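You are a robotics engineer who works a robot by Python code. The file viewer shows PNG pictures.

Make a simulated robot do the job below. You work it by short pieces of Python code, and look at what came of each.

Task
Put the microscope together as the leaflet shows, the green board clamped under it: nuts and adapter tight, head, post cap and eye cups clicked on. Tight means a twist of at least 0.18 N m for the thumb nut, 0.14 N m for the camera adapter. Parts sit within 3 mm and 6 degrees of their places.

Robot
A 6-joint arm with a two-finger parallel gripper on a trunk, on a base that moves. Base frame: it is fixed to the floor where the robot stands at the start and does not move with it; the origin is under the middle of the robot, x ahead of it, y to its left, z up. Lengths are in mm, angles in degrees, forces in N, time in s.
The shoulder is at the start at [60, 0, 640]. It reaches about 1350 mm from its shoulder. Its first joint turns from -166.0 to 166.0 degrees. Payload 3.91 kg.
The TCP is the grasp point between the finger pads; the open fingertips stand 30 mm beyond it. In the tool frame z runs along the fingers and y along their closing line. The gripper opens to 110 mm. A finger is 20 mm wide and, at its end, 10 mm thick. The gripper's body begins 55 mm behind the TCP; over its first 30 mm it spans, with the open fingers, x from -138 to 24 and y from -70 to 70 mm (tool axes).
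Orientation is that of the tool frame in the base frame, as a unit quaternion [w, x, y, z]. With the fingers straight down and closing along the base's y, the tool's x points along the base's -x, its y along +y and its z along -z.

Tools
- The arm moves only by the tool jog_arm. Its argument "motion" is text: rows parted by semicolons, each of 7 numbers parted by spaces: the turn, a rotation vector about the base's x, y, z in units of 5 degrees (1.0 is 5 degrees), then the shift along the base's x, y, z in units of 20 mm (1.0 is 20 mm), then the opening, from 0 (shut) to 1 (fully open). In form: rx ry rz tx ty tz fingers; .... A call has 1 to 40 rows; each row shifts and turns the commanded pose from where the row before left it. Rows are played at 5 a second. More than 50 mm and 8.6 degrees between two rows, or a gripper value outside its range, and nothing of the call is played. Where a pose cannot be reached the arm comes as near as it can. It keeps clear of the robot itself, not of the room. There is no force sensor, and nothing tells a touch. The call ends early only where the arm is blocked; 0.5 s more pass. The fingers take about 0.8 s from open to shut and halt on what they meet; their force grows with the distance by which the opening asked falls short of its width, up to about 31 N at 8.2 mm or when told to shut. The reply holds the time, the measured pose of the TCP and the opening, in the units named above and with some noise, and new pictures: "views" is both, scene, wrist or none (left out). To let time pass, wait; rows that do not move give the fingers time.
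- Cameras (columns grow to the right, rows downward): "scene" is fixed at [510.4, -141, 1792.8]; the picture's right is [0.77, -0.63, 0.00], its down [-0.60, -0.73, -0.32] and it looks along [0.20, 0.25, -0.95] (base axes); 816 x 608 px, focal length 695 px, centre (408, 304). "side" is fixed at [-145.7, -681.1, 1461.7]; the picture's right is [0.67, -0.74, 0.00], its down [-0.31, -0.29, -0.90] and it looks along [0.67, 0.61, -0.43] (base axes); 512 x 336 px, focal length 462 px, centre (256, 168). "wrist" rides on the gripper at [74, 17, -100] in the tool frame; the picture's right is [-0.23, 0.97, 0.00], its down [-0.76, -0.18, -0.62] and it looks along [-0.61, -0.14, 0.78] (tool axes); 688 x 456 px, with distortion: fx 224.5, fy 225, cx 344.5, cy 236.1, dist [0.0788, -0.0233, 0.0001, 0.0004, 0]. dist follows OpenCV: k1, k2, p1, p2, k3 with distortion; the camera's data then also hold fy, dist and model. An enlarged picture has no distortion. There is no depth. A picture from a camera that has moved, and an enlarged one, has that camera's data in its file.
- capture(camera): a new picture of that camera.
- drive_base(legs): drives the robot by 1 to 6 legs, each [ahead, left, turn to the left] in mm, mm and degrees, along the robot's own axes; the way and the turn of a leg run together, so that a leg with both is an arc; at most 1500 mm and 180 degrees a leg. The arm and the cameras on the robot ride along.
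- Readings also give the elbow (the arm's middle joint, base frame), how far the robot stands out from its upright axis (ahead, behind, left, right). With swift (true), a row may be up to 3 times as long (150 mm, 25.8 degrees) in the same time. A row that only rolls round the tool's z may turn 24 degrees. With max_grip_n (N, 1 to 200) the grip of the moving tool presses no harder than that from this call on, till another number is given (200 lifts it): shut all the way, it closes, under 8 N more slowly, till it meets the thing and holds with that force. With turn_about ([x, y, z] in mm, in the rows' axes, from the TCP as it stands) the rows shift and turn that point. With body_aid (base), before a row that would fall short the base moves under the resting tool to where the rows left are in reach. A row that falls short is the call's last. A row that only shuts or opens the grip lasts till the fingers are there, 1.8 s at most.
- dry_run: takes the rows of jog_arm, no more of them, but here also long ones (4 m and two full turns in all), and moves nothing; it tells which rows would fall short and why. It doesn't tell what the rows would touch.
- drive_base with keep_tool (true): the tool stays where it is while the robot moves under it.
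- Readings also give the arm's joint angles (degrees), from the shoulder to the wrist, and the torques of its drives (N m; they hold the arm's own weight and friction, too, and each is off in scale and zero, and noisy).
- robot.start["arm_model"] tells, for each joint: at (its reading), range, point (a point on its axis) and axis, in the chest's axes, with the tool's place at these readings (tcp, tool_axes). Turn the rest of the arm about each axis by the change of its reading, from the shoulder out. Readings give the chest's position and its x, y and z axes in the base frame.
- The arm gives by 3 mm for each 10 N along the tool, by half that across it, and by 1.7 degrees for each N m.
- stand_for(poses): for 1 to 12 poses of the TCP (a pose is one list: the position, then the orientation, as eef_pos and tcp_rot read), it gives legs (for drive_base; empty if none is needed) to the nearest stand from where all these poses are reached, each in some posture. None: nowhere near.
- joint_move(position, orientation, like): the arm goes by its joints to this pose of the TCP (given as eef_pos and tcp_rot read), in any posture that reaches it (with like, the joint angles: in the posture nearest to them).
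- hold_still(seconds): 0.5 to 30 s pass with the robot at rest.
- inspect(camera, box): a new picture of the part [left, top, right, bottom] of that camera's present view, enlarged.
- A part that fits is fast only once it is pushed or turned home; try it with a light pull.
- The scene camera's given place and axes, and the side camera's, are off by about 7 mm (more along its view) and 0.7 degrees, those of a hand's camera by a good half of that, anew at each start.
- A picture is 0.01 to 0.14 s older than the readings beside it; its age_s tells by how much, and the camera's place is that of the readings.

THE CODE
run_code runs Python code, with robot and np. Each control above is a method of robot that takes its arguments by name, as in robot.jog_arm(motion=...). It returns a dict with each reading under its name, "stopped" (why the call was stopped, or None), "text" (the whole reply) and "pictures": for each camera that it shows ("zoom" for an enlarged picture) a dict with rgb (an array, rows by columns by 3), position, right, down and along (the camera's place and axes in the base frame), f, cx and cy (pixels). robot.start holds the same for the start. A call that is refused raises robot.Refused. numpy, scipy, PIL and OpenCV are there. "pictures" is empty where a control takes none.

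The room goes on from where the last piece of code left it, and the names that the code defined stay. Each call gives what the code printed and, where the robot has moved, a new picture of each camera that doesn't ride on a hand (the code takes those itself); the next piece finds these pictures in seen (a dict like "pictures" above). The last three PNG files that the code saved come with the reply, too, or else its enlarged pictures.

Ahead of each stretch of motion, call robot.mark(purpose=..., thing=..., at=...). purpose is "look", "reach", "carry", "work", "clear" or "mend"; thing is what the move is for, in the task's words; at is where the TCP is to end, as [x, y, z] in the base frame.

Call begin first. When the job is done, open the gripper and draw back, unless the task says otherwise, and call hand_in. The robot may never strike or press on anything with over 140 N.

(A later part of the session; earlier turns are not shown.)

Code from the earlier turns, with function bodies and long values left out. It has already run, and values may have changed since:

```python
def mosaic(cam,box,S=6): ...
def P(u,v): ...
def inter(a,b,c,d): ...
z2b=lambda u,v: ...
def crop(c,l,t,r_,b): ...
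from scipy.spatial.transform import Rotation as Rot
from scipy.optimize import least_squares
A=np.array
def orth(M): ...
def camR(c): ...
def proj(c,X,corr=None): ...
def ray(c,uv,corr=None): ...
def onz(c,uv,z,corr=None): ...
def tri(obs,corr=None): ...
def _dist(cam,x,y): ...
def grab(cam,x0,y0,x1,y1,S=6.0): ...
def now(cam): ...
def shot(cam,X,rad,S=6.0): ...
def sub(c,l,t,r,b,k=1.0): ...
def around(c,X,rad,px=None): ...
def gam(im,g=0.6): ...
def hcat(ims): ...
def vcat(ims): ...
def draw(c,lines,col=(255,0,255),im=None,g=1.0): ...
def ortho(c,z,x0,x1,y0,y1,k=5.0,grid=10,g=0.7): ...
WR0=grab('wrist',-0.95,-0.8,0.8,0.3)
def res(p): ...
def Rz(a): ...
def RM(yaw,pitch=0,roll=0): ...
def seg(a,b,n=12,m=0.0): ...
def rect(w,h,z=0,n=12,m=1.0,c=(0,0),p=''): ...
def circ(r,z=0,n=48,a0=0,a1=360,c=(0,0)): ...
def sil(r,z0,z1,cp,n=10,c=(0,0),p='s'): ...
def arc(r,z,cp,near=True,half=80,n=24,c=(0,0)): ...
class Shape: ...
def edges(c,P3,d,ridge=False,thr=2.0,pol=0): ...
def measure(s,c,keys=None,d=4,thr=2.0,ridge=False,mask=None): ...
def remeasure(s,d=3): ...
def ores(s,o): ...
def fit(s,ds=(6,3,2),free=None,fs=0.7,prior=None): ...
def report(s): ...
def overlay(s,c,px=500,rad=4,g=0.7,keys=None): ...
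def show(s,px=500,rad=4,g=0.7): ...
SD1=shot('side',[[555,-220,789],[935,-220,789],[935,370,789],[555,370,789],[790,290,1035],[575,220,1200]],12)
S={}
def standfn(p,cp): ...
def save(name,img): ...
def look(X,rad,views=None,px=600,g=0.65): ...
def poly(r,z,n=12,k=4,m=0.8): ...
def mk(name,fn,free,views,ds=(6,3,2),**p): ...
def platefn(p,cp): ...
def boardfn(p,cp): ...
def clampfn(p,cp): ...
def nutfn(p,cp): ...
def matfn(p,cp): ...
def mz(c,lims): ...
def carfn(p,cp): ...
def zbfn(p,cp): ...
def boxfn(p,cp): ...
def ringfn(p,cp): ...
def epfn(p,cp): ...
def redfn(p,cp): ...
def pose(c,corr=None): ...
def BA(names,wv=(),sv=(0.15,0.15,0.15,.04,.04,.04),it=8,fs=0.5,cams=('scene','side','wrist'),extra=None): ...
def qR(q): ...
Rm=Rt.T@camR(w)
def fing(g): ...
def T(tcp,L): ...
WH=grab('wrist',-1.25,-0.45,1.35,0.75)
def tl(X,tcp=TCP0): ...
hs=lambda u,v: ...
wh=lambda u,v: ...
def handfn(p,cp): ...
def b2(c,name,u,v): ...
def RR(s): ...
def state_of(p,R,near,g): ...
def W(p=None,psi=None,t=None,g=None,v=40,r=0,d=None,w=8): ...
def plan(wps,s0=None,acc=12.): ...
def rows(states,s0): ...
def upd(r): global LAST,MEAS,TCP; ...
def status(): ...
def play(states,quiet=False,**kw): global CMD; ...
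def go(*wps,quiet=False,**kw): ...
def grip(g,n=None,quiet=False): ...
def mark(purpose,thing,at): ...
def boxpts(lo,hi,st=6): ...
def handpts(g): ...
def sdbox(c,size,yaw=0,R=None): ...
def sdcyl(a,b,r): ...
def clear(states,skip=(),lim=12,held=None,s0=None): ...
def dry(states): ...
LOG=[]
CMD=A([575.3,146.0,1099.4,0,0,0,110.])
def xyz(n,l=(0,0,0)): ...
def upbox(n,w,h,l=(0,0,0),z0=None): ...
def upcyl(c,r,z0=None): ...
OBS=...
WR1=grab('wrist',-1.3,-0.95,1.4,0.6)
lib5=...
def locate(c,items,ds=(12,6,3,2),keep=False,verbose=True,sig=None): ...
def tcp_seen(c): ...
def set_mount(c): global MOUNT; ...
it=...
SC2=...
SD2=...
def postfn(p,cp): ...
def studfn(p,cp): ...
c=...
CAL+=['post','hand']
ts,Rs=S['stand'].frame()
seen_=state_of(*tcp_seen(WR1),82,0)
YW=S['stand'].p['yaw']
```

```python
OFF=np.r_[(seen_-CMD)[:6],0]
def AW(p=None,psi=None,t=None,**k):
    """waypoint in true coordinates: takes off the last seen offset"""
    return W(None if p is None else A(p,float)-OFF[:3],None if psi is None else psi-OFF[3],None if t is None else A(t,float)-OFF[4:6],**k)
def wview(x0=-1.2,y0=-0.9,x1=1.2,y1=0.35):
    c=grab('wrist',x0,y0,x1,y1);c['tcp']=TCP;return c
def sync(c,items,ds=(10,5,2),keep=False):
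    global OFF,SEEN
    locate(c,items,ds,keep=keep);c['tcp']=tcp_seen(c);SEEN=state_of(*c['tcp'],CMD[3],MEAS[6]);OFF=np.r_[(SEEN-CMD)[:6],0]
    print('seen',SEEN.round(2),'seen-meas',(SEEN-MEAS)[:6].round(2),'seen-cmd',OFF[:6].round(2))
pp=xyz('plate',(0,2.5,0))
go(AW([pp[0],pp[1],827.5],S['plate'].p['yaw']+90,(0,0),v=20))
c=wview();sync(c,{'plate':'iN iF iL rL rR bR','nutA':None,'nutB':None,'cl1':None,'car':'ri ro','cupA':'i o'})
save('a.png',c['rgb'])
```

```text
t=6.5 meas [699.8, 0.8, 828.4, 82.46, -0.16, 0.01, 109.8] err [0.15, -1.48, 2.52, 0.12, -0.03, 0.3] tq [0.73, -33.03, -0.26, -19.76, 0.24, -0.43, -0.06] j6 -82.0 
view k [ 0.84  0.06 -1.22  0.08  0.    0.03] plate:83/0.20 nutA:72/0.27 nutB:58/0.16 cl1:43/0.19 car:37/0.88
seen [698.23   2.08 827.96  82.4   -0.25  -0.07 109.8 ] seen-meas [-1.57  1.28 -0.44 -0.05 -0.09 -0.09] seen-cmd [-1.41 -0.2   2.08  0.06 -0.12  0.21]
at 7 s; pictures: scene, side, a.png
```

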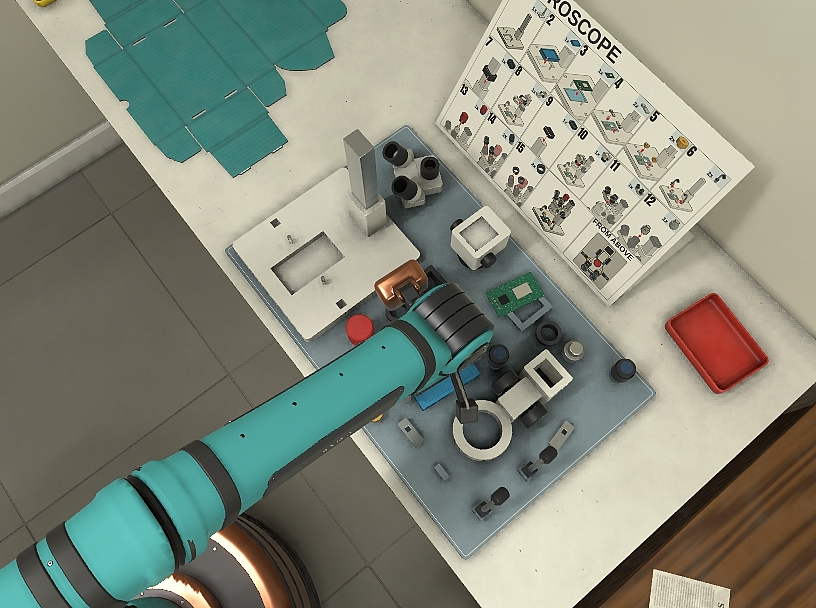

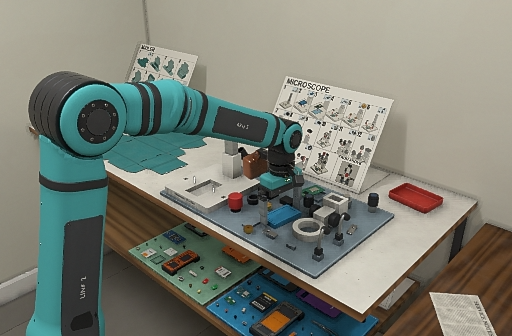

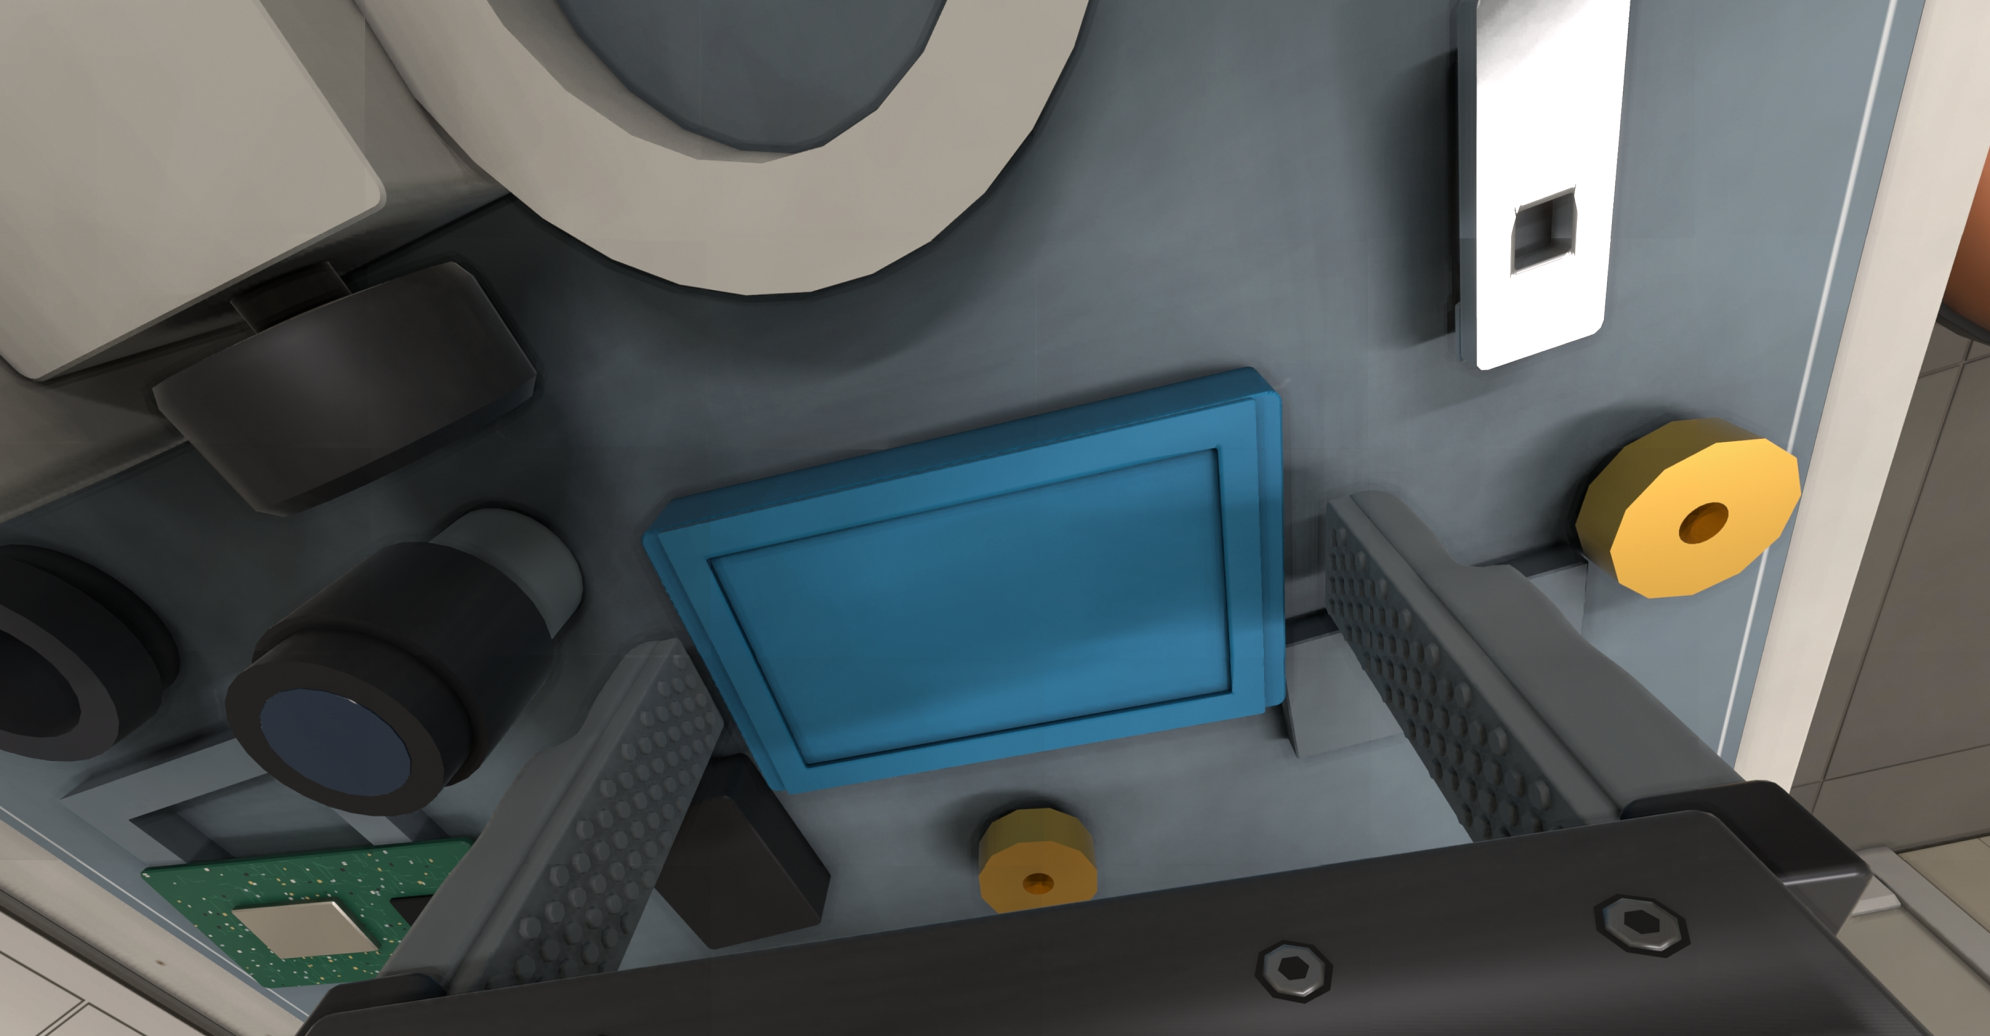

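```python
def tcp_read():
    c=now('wrist');Rt=camR(c)@Rm.T;return state_of(c['position']-Rt@A([73.5,17.9,-100.7]),Rt,CMD[3],MEAS[6])
print(tcp_read().round(2),MEAS.round(2),SEEN.round(2));print(LAST['text']);print(c['position'],now('wrist')['position'])
sv=shot('side',TCP[0]+[0,0,10],85);sv['tcp']=c['tcp'];save('a.png',draw(sub(sv,0,0,*sv['rgb'].shape[1::-1],3),T(c['tcp'],fing(109.8)),g=.7))
```

```text
[699.38   2.57 827.17  82.41  -0.24  -0.13 109.8 ] [699.8    0.8  828.4   82.46  -0.16   0.01 109.8 ] [698.23   2.08 827.96  82.4   -0.25  -0.07 109.8 ]
time_s: 6.5
eef_pos: [699.8, 0.8, 828.4]
tcp_rot: [-0.001, -0.659, 0.752, -0.001]
finger_gap: 109.8
joint angles: [-0.3, 7.0, 0.0, 107.7, -0.2, 65.0, -82.0]
joint torques: [0.73, -33.03, -0.26, -19.76, 0.24, -0.43, -0.06]
elbow: [177.1, 2.5, 1226.8]
joints allow a turn about the tool's z of: [250.0, -90.0]
robot x, y, heading: [-2.1, -1.9, 0.2]
stands out: [769.0, 305.0, 305.0, 305.0]
chest position: [61.6, 0.9, 638.5]
chest axes: [[1.0, 0.0, -0.0035], [0.0, 1.0, 0.0], [0.0035, 0.0, 1.0]]
[671.7 -67.5 928.1] [671.7 -67.5 928.1]
at 7 s; pictures: a.png
```

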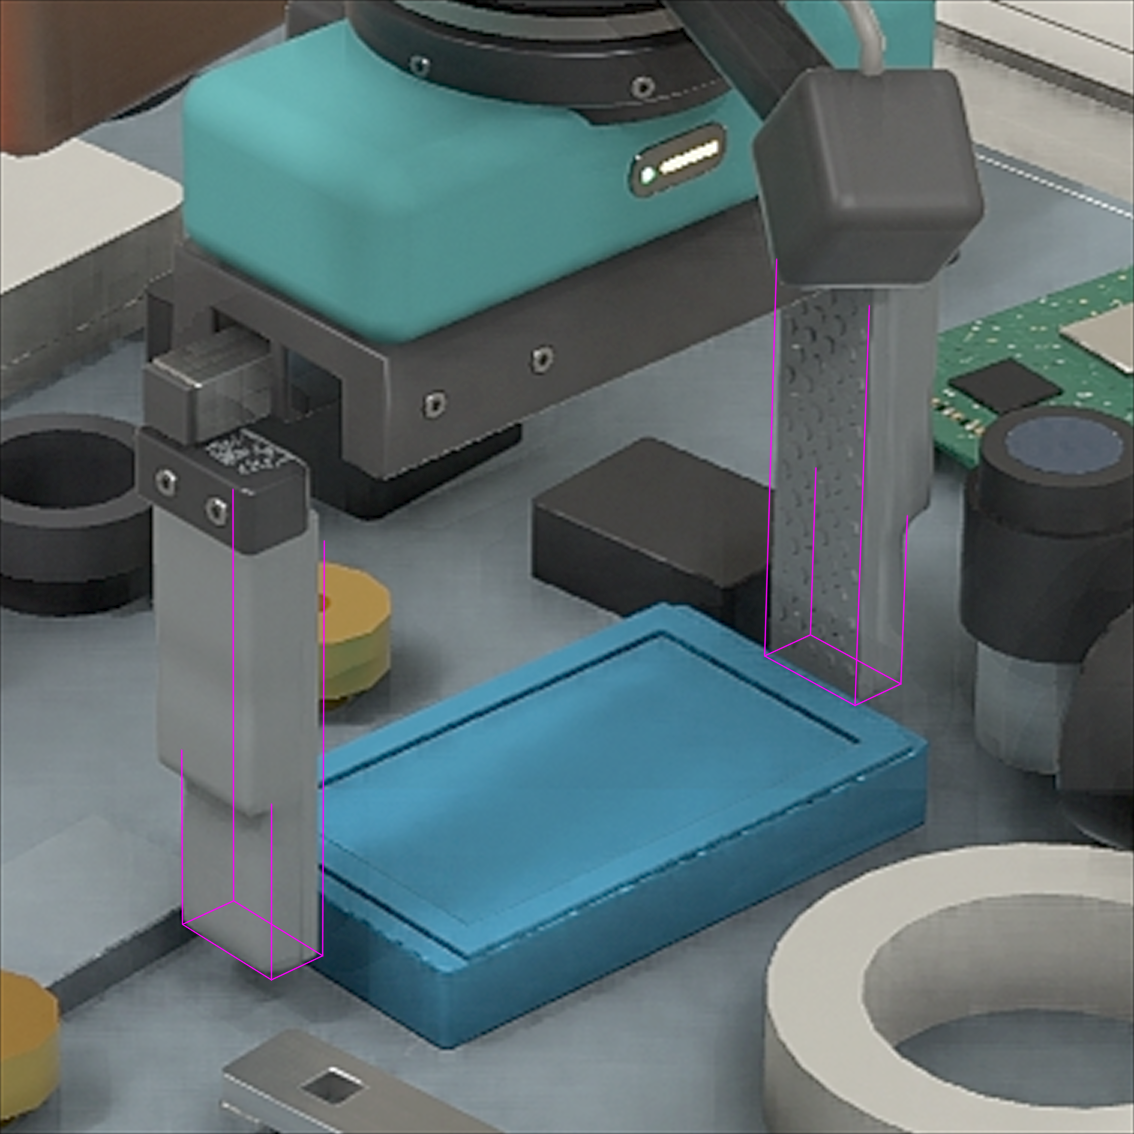

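```python
s=CMD.copy();s[0]+=1.2;s[6]=0;play([s])
OFF[:]=[-0.3,-0.2,1.6,-0.05,0.0,0.2,0]
tgt=xyz('stand',(0,2.4,0));tgt[2]=851.5
wp=[W(d=[0,0,62],r=30,v=25),AW([660,120,897],YW+90,(0,0),r=60),AW([tgt[0],tgt[1],890],r=25),AW(tgt,v=12)]
st_=plan(wp);held=(boxpts([-31,-50,25],[26,50,40]),100)
clear(st_[3:],skip=('plate',),held=held)
```

```text
t=7.4 meas [700.4, 2.2, 827.5, 82.3, -0.33, -0.14, 99.4] err [-0.45, -0.08, 1.62, -0.04, -0.2, 0.15] tq [-0.67, -30.61, -0.94, -17.75, 0.61, -0.36, -0.18] j6 -81.9 
clearance: held-stand 1.8@[656, 267, 850, 89], held-nutB 4.0@[696, 18, 848, 83], held-studL 5.5@[656, 267, 856, 89], held-blk1 11.2@[696, 18, 848, 83], fing-stand 11.8@[656, 267, 850, 89]
at 7 s; pictures: scene, side
```

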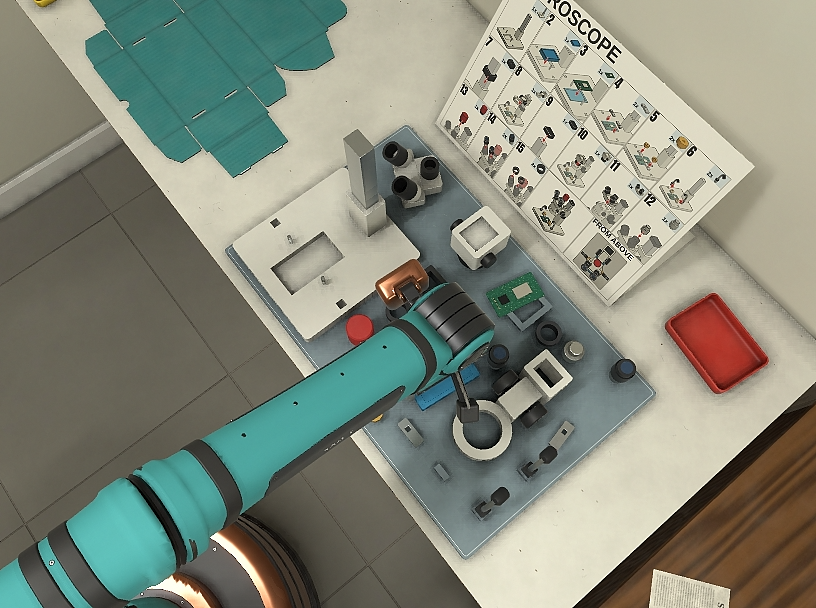

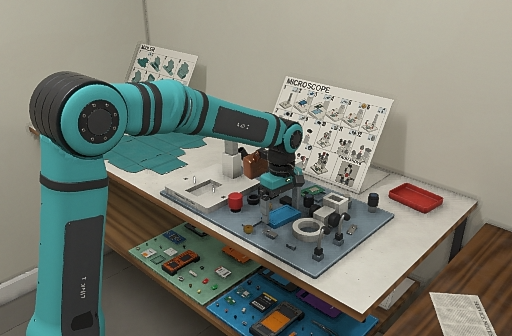

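```python
import copy
def clone(s,**p):
    n=Shape(s.fn,' '.join(s.free),**s.p);n.p.update(p);return n
def set_frame(s,t,R):
    y,p,r=Rot.from_matrix(R).as_euler('ZYX',degrees=True);s.p.update(x=t[0],y=t[1],z=t[2],yaw=y,pitch=p,roll=r)
def attach(n,tcp):
    t,R=S[n].frame();return tcp[1].T@(t-tcp[0]),tcp[1].T@R
def carried(n,rel,tcp):
    s=clone(S[n]);set_frame(s,tcp[0]+tcp[1]@rel[0],tcp[1]@rel[1]);return s
def tool_for(rel,t,R):
    Rt=R@rel[1].T;return state_of(t-Rt@rel[0],Rt,CMD[3],CMD[6])
def chk(wp,skip=(),held=None,lim=12,n0=0):
    st=plan(wp)+OFF;clear(st[n0:],skip,lim,held,s0=CMD+OFF if n0==0 else st[n0-1]);print(len(st),'rows')
REL=attach('plate',c['tcp']);REL[0][1]=0;print(REL[0])
tgt[2]=853
wp[-1]=AW(tgt,v=12);chk(wp,('plate',),held,n0=3)
mark('carry','blue plate',tgt);go(*wp)
del OBS['plate']
c=wview();save('a.png',c['rgb'])
sync(c,{'stand':'rF rN rL rR bR'})
```

```text
[ 2.1008977   0.         24.67439884]
clearance: held-stand 5.1@[656, 267, 853, 89], held-studL 5.7@[656, 267, 859, 89]
13 rows
t=11.0 meas [657.1, 269.4, 851.1, 89.19, 0.0, 0.0, 99.4] err [1.05, 2.23, -0.3, 0.14, 0.0, 0.2] tq [0.63, -34.45, -0.3, -21.08, 0.22, -0.34, -0.12] j6 -64.9 
view k [ 0.05  0.2   0.08 -0.02 -0.02  0.02] stand:4/0.02
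seen [658.89 268.56 850.86  89.13   0.02   0.18  99.4 ] seen-meas [ 1.79 -0.84 -0.24 -0.06  0.02  0.18] seen-cmd [ 2.85  1.39 -0.54  0.08  0.02  0.38]
at 11 s; pictures: scene, side, a.png
```

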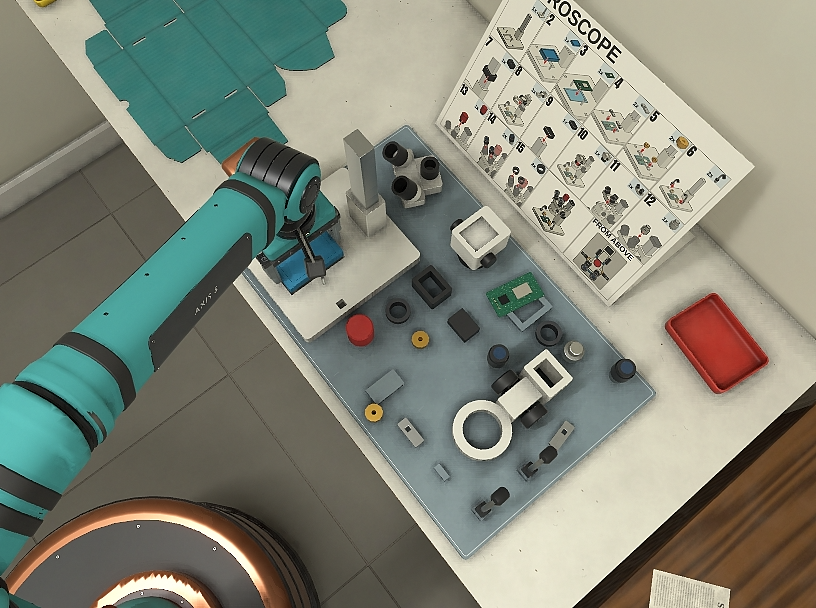

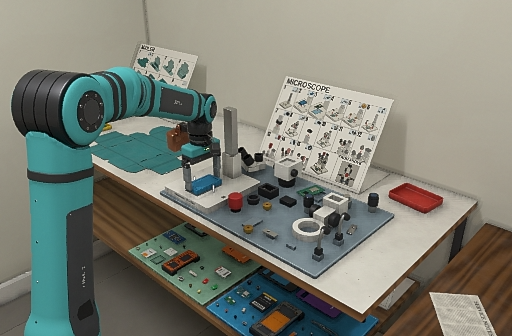

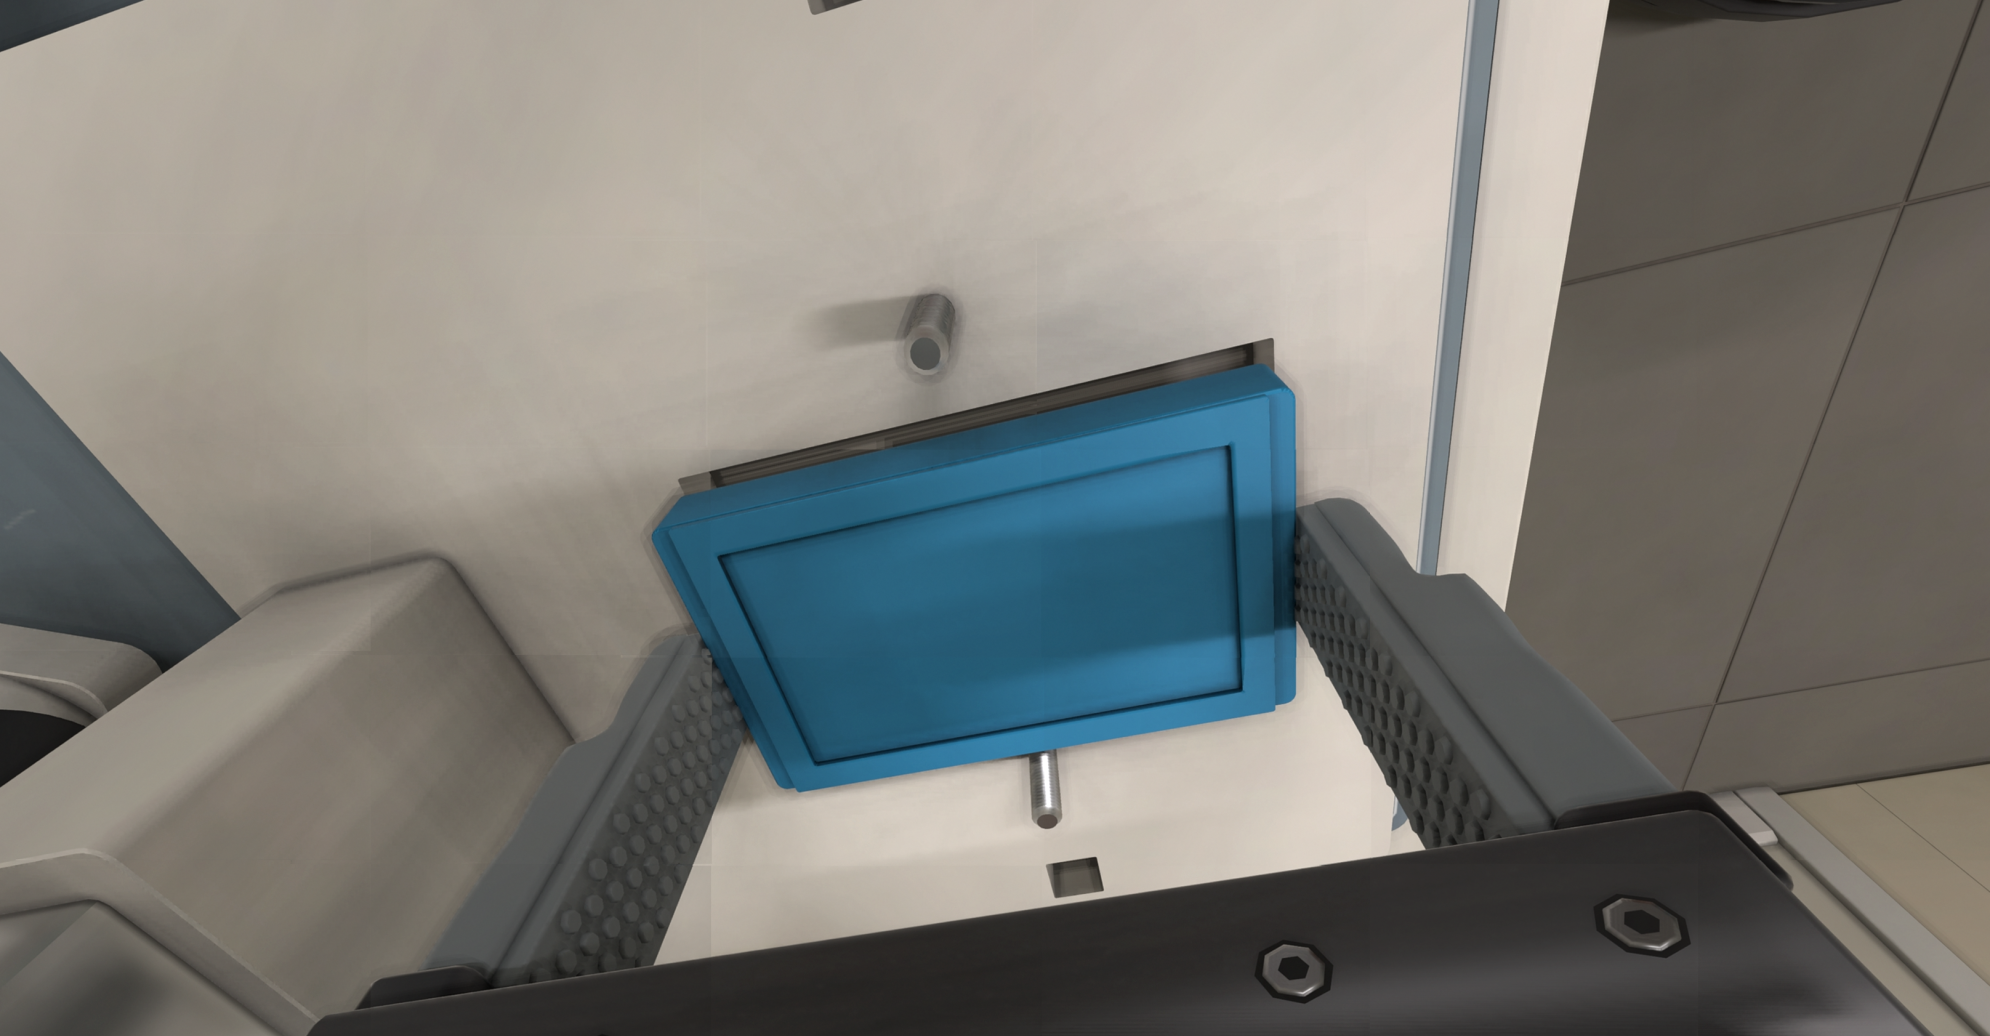

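```python
c=wview(-1.4,-1.0,1.2,0.3)
sync(c,{'stand':'pR lF lN lL lR bN bF rL rF'},ds=(25,12,5,2))
def fixed(X,rad): 
    a,b=shot('scene',X,rad),shot('side',X,rad);return a,b
def rel_to(s,ref,l=(0,0,0)):
    t,R=s.frame();t0,R0_=ref.frame();return np.r_[(t+R@A(l,float)-t0)@R0_,Rot.from_matrix(R0_.T@R).as_euler('ZYX',degrees=True)].round(2)
a,b=fixed(xyz('stand',(0,0,12)),75)
h=carried('plate',REL,c['tcp']);h.free='x y z yaw pitch roll'.split()
measure(h,c,'iN iF iL rL rR oN oF bR');fit(h,(8,4,2));print(report(h),rel_to(h,S['stand']))
measure(h,a,'bR bN iF oF');measure(h,b,'bR bN iF iL');fit(h,(4,2));print(report(h),rel_to(h,S['stand']))
save('a.png',show(h,640));save('b.png',overlay(S['stand'],c,1200,keys='pR lF lN lL lR bN bF rL rF'))
```

```text
view k [ 2.11 -0.1  -0.33 -0.06 -0.1  -0.06] stand:71/0.08
seen [656.96 268.61 851.06  89.14   0.03   0.06  99.4 ] seen-meas [-0.14 -0.79 -0.04 -0.05  0.03  0.06] seen-cmd [ 0.92  1.44 -0.34  0.09  0.03  0.26]
x=657.11 y=266.51 z=826.29 yaw=-1.06 pitch=0.45 roll=0.40 iw=81.25 ih=44.73 w=99.67 h=55.93 t1=1.42 t=15.45 rw=91.31 | wrist:108/0.38 [ 1.37  1.96 18.28 -0.05  0.45  0.4 ]
x=656.81 y=266.47 z=826.40 yaw=-1.13 pitch=0.27 roll=0.34 iw=81.25 ih=44.73 w=99.67 h=55.93 t1=1.42 t=15.45 rw=91.31 | wrist:104/0.27 scene:42/0.36 side:54/0.19 [ 1.08  1.92 18.39 -0.13  0.27  0.34]
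at 11 s; pictures: a.png, b.png
```

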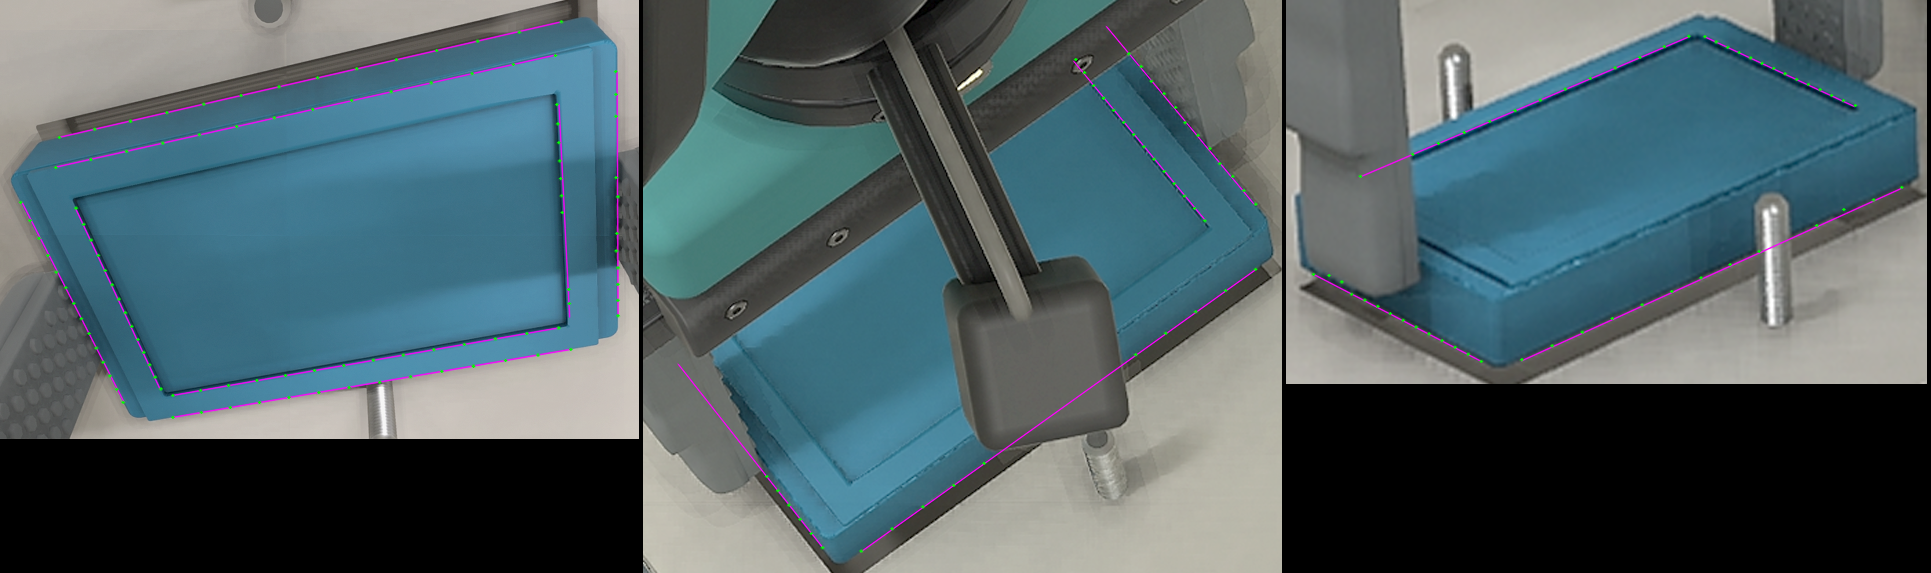

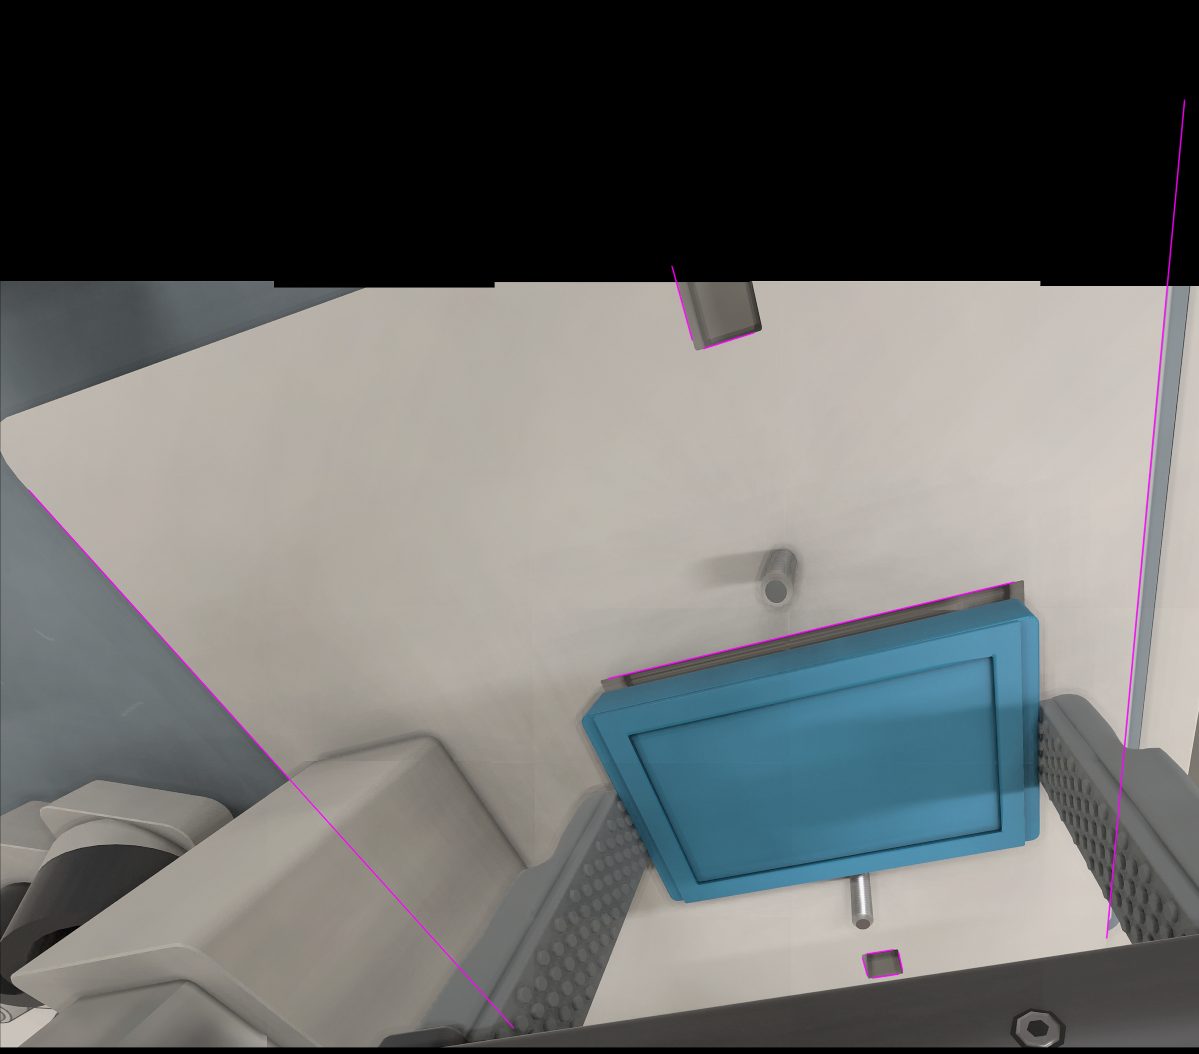

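```python
REL=(c['tcp'][1].T@(h.frame()[0]-c['tcp'][0]),c['tcp'][1].T@h.frame()[1])
def nudge(d=(0,0,0),psi=0,t=(0,0),n=1,g=None,**k):
    s=CMD.copy();e=CMD+A([*d,psi,*t,0.])
    st=[s+(e-s)*(i+1)/n for i in range(n)]
    if g is not None:
        for x in st:x[6]=g
    play(st,**k)
nudge(Rz(YW)@[-1.05,-2.0,-1.6],psi=0.1,t=(-0.2,-0.2),n=2)
def rewrist(items,win=(-1.4,-1.0,1.2,0.3),ds=(25,12,5,2)):
    c=wview(*win);sync(c,items,ds);return c
STI={'stand':'pR lF lN lL lR bN bF rL rF'}
c=rewrist(STI)
h=carried('plate',REL,c['tcp']);print(rel_to(h,S['stand']))
a,b=fixed(xyz('stand',(0,0,12)),75);h.free='x y z yaw pitch roll'.split()
measure(h,c,'iN iF iL rL rR oN oF bR');measure(h,a,'bR bN iF oF');measure(h,b,'bR bN iF iL');fit(h,(3,2));print(report(h),rel_to(h,S['stand']))
save('a.png',look(xyz('stand',(0,0,5)),58,[c,a,b],650))
```

```text
t=11.8 meas [656.4, 266.0, 848.7, 89.19, -0.33, -0.32, 99.4] err [1.44, 0.82, -1.1, 0.04, -0.13, 0.08] tq [0.59, -35.05, -0.27, -20.3, 0.23, -0.6, -0.04] j6 -64.7 
view k [ 0.18 -0.24 -1.18  0.06  0.06  0.03] stand:66/0.13
seen [656.12 266.15 849.62  89.13  -0.29  -0.23  99.4 ] seen-meas [-0.28  0.15  0.92 -0.06  0.03  0.09] seen-cmd [ 1.16  0.97 -0.18 -0.02 -0.09  0.17]
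[ 0.4  -0.68 16.97 -0.14 -0.03  0.02]
x=655.98 y=263.88 z=824.98 yaw=-1.22 pitch=-0.14 roll=-0.00 iw=81.25 ih=44.73 w=99.67 h=55.93 t1=1.42 t=15.45 rw=91.31 | wrist:106/0.37 scene:41/0.48 side:53/0.20 [ 0.28 -0.68 16.97 -0.21 -0.14 -0.  ]
at 12 s; pictures: scene, side, a.png
```

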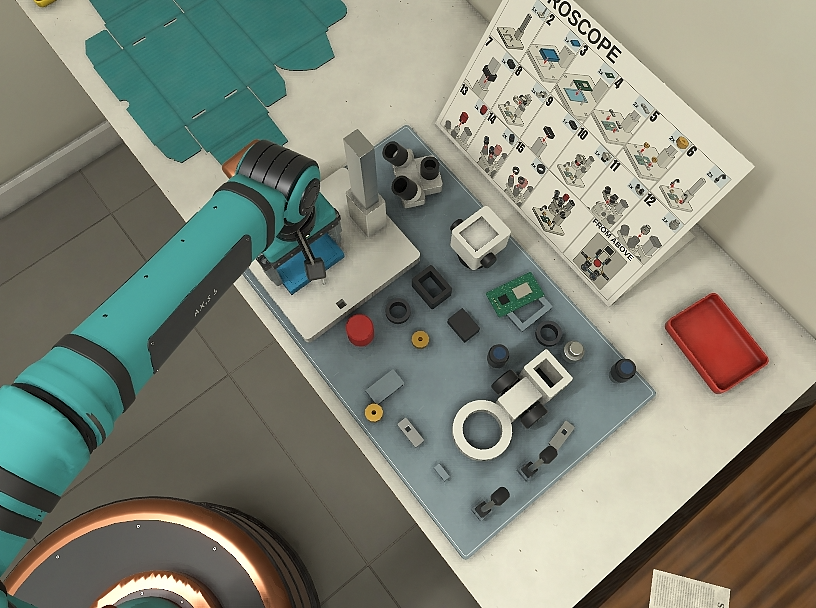

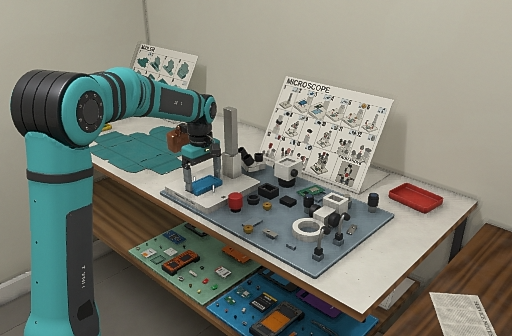

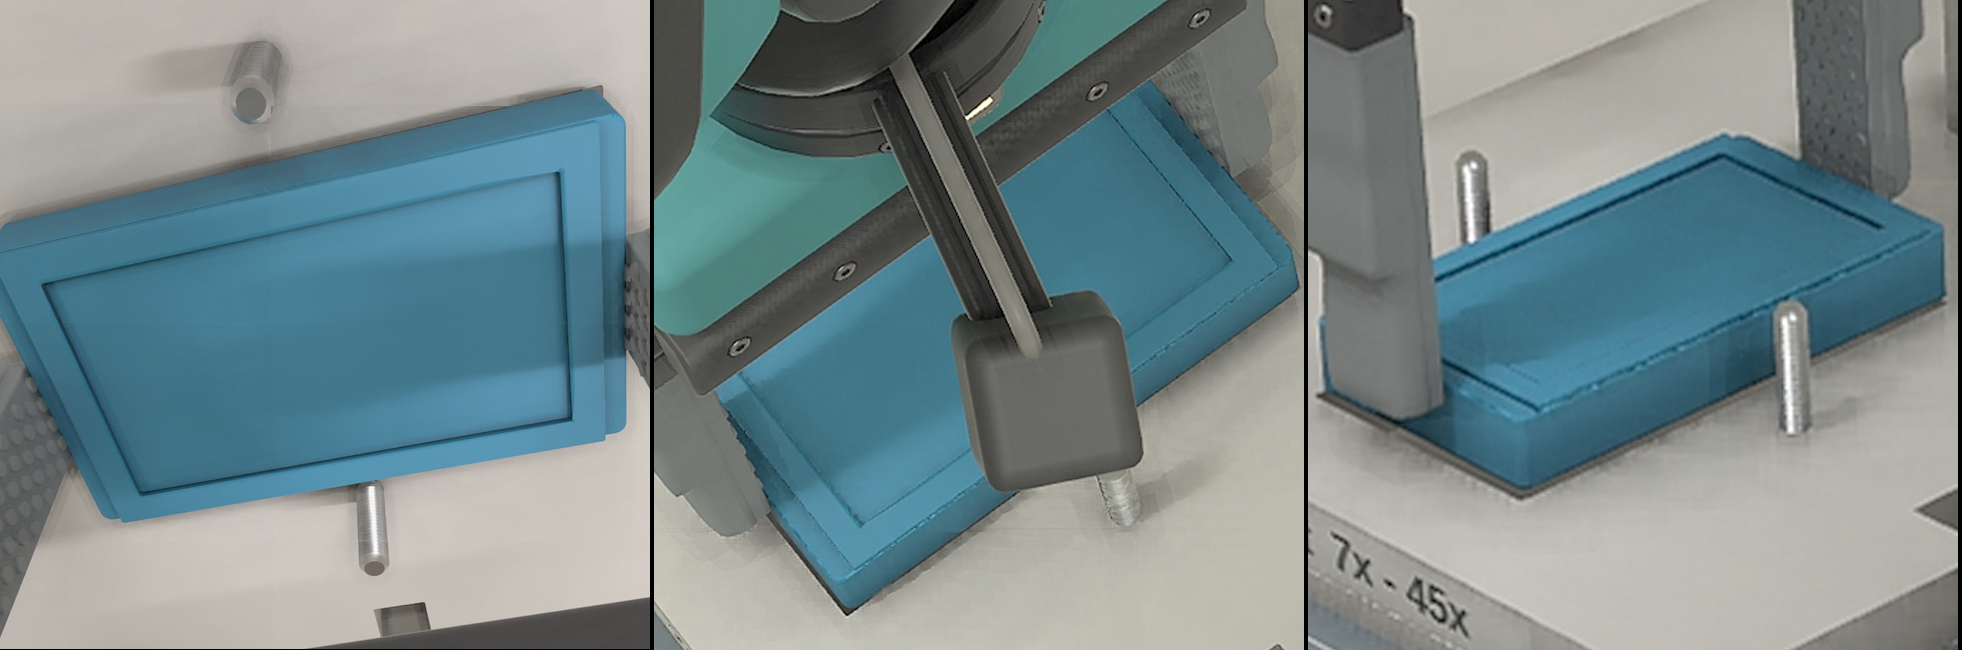

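```python
def seq(*steps,**k):
    """steps: (dx,dy,dz[,dpsi,tx,ty]) one row each, in the stand's axes"""
    s=CMD.copy();st=[]
    for d in steps:
        d=list(d)+[0]*(6-len(d));s=s+A([*(Rz(YW)@d[:3]),*d[3:],0]);st.append(s)
    play(st,**k)
seq((-0.3,0.55,-0.6,0.15),(0,0,-1.2),(0,0,-1.7))
c=rewrist(STI)
h=carried('plate',REL,c['tcp']);print(rel_to(h,S['stand']))
a,b=fixed(xyz('stand',(0,0,12)),75);h.free='x y z yaw pitch roll'.split()
measure(h,c,'iN iF iL rL rR oN oF');measure(h,a,'iF oF');measure(h,b,'iF iL');fit(h,(3,2));print(report(h),rel_to(h,S['stand']))
save('a.png',look(xyz('stand',(0,0,5)),58,[c,a,b],650))
```

```text
t=12.7 meas [654.0, 266.4, 848.2, 89.11, -0.33, -0.32, 99.4] err [-0.67, 0.66, 1.9, -0.19, -0.13, 0.08] tq [1.08, -33.02, -1.04, -20.56, 0.26, -0.44, -0.19] j6 -64.7 
view k [ 0.81 -1.89  1.92 -0.78  0.19 -0.84] stand:42/0.30
seen [654.94 267.28 845.44  90.01   0.36  -0.8   99.4 ] seen-meas [ 0.94  0.88 -2.76  0.9   0.68 -0.48] seen-cmd [ 0.27  1.54 -0.86  0.71  0.56 -0.4 ]
[-0.52  0.71 12.76  0.74 -0.59  0.67]
x=655.00 y=265.31 z=820.71 yaw=-0.45 pitch=-0.92 roll=0.73 iw=81.25 ih=44.73 w=99.67 h=55.93 t1=1.42 t=15.45 rw=91.31 | wrist:92/0.41 scene:9/1.10 side:26/0.50 [-0.72  0.73 12.7   0.55 -0.92  0.73]
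at 13 s; pictures: scene, side, a.png
```

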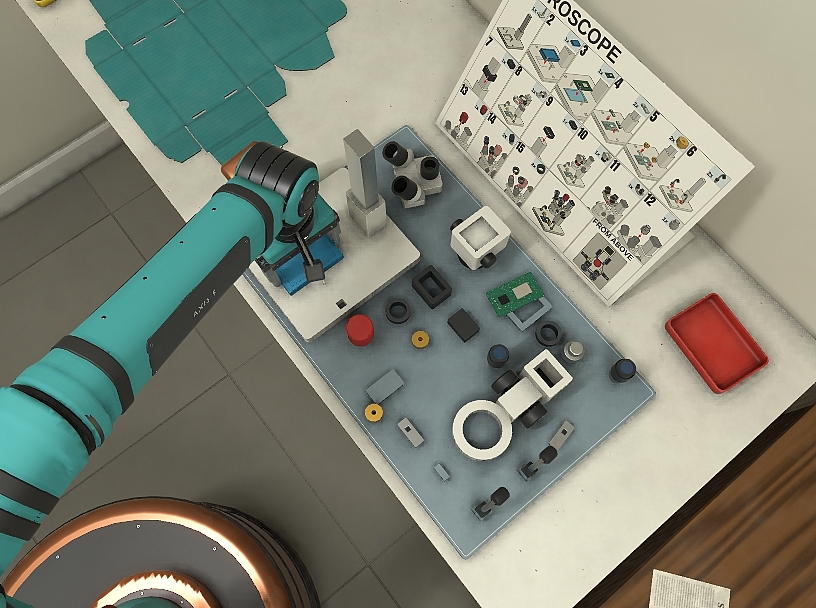

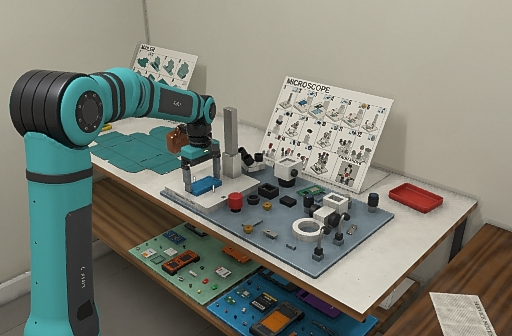

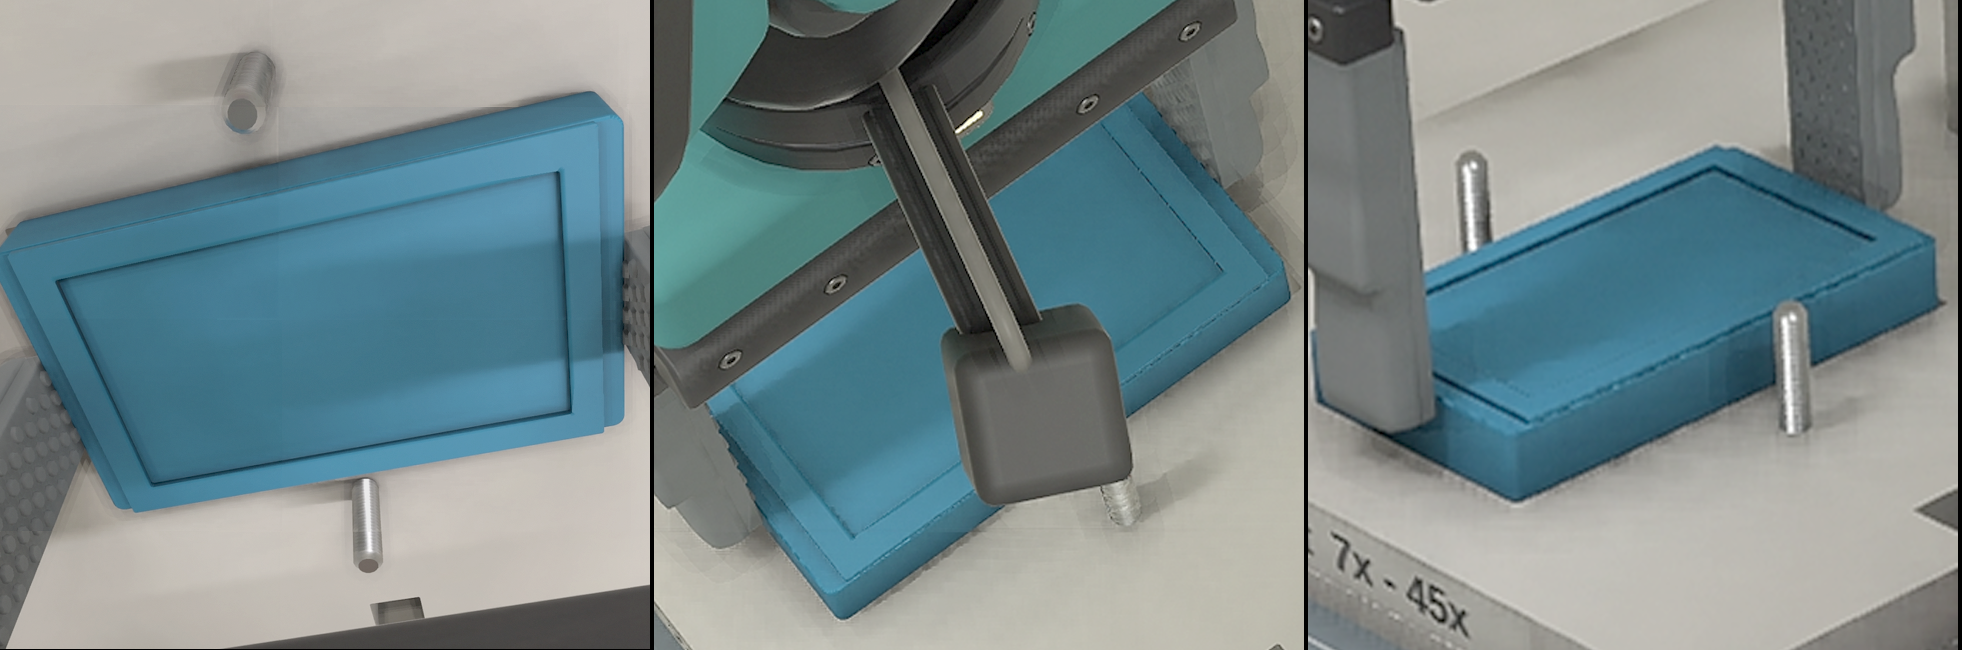

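```python
STI={'stand':'lF lN lL lR bN bF rL rF rN','studR':'s0 s1','studL':'s0 s1'}
c['k'][:]=0;sync(c,STI,(25,12,5,2))
h=carried('plate',REL,c['tcp']);print(rel_to(h,S['stand']));h.free='x y z yaw pitch roll'.split()
measure(h,a,'iF oF bR bN');measure(h,b,'iF iL bR bN');fit(h,(5,3,2));print(report(h),rel_to(h,S['stand']))
measure(h,c,'iN iF iL rL rR oN oF');fit(h,(3,2));print(report(h),rel_to(h,S['stand']))
print(tcp_read().round(2))
for l in LOG: print(l[0],l[1].round(2),l[2].round(2),l[3],l[4])
```

```text
view k [ 3.98 -8.51 -0.02 -2.53 -0.84 -1.05] stand:33/0.22 studR:8/0.89 studL:20/0.89
seen [653.12 264.16 845.19  89.55   1.83  -2.13  99.4 ] seen-meas [-0.88 -2.24 -3.01  0.44  2.16 -1.81] seen-cmd [-1.55 -1.58 -1.11  0.26  2.03 -1.73]
[-1.75 -1.8  12.47  0.26 -1.89  2.17]
x=653.87 y=263.38 z=821.75 yaw=-0.57 pitch=-1.29 roll=2.96 iw=81.25 ih=44.73 w=99.67 h=55.93 t1=1.42 t=15.45 rw=91.31 | scene:43/0.55 side:44/0.53 [-1.81 -1.22 13.74  0.44 -1.29  2.96]
x=653.86 y=263.72 z=821.29 yaw=-0.57 pitch=-1.54 roll=2.34 iw=81.25 ih=44.73 w=99.67 h=55.93 t1=1.42 t=15.45 rw=91.31 | scene:43/0.61 side:46/0.75 wrist:36/0.32 [-1.83 -0.88 13.28  0.44 -1.54  2.34]
[655.88 266.   847.22  89.22  -0.37  -0.27  99.4 ]
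5.1 [700.05   2.61 880.    82.13   0.     0.   110.  ] [700.7    2.8  881.1   81.89   0.1    0.24 109.8 ] [ -0.2   5.8   0.  103.4   0.1  70.9 -81.7] [ -0.01 -32.14  -0.48 -20.76   0.24  -0.46  -0.09]
6.5 [699.65   2.28 825.88  82.34  -0.13  -0.29 110.  ] [699.8    0.8  828.4   82.46  -0.16   0.01 109.8 ] [ -0.3   7.    0.  107.7  -0.2  65.  -82. ] [  0.73 -33.03  -0.26 -19.76   0.24  -0.43  -0.06]
7.4 [700.85   2.28 825.88  82.34  -0.13  -0.29   0.  ] [700.4    2.2  827.5   82.3   -0.33  -0.14  99.4 ] [ -0.3   7.1   0.  107.6  -0.2  64.9 -81.9] [ -0.67 -30.61  -0.94 -17.75   0.61  -0.36  -0.18]
11.0 [656.05 267.17 851.4   89.05   0.    -0.2    0.  ] [657.1  269.4  851.1   89.19   0.     0.    99.4 ] [-24.3   7.8   0.  104.2   0.   67.8 -64.9] [  0.63 -34.45  -0.3  -21.08   0.22  -0.34  -0.12]
11.8 [654.96 265.18 849.8   89.15  -0.2   -0.4    0.  ] [656.4  266.   848.7   89.19  -0.33  -0.32  99.4 ] [-24.2   7.6   0.  104.6  -0.4  67.5 -64.7] [  0.59 -35.05  -0.27 -20.3    0.23  -0.6   -0.04]
12.7 [654.67 265.74 846.3   89.3   -0.2   -0.4    0.  ] [654.   266.4  848.2   89.11  -0.33  -0.32  99.4 ] [-24.3   7.5   0.  104.9  -0.5  67.2 -64.7] [  1.08 -33.02  -1.04 -20.56   0.26  -0.44  -0.19]
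at 13 s; pictures: none, as the robot has not moved
```

```python
c['k'][:]=0
cv=S['stand'].curves(c)
save('a.png',draw(c,list(cv.values())+list(S['studR'].curves(c).values())+list(S['studL'].curves(c).values()),g=.8))
a2,b2_=fixed(xyz('stand',(20,0,0)),140)
save('b.png',hcat([draw(a2,list(cv.values()),g=.8),draw(sub(b2_,0,0,*b2_['rgb'].shape[1::-1],1.5),list(cv.values()),g=.8)]))
```

```text
at 13 s; pictures: a.png, b.png
```

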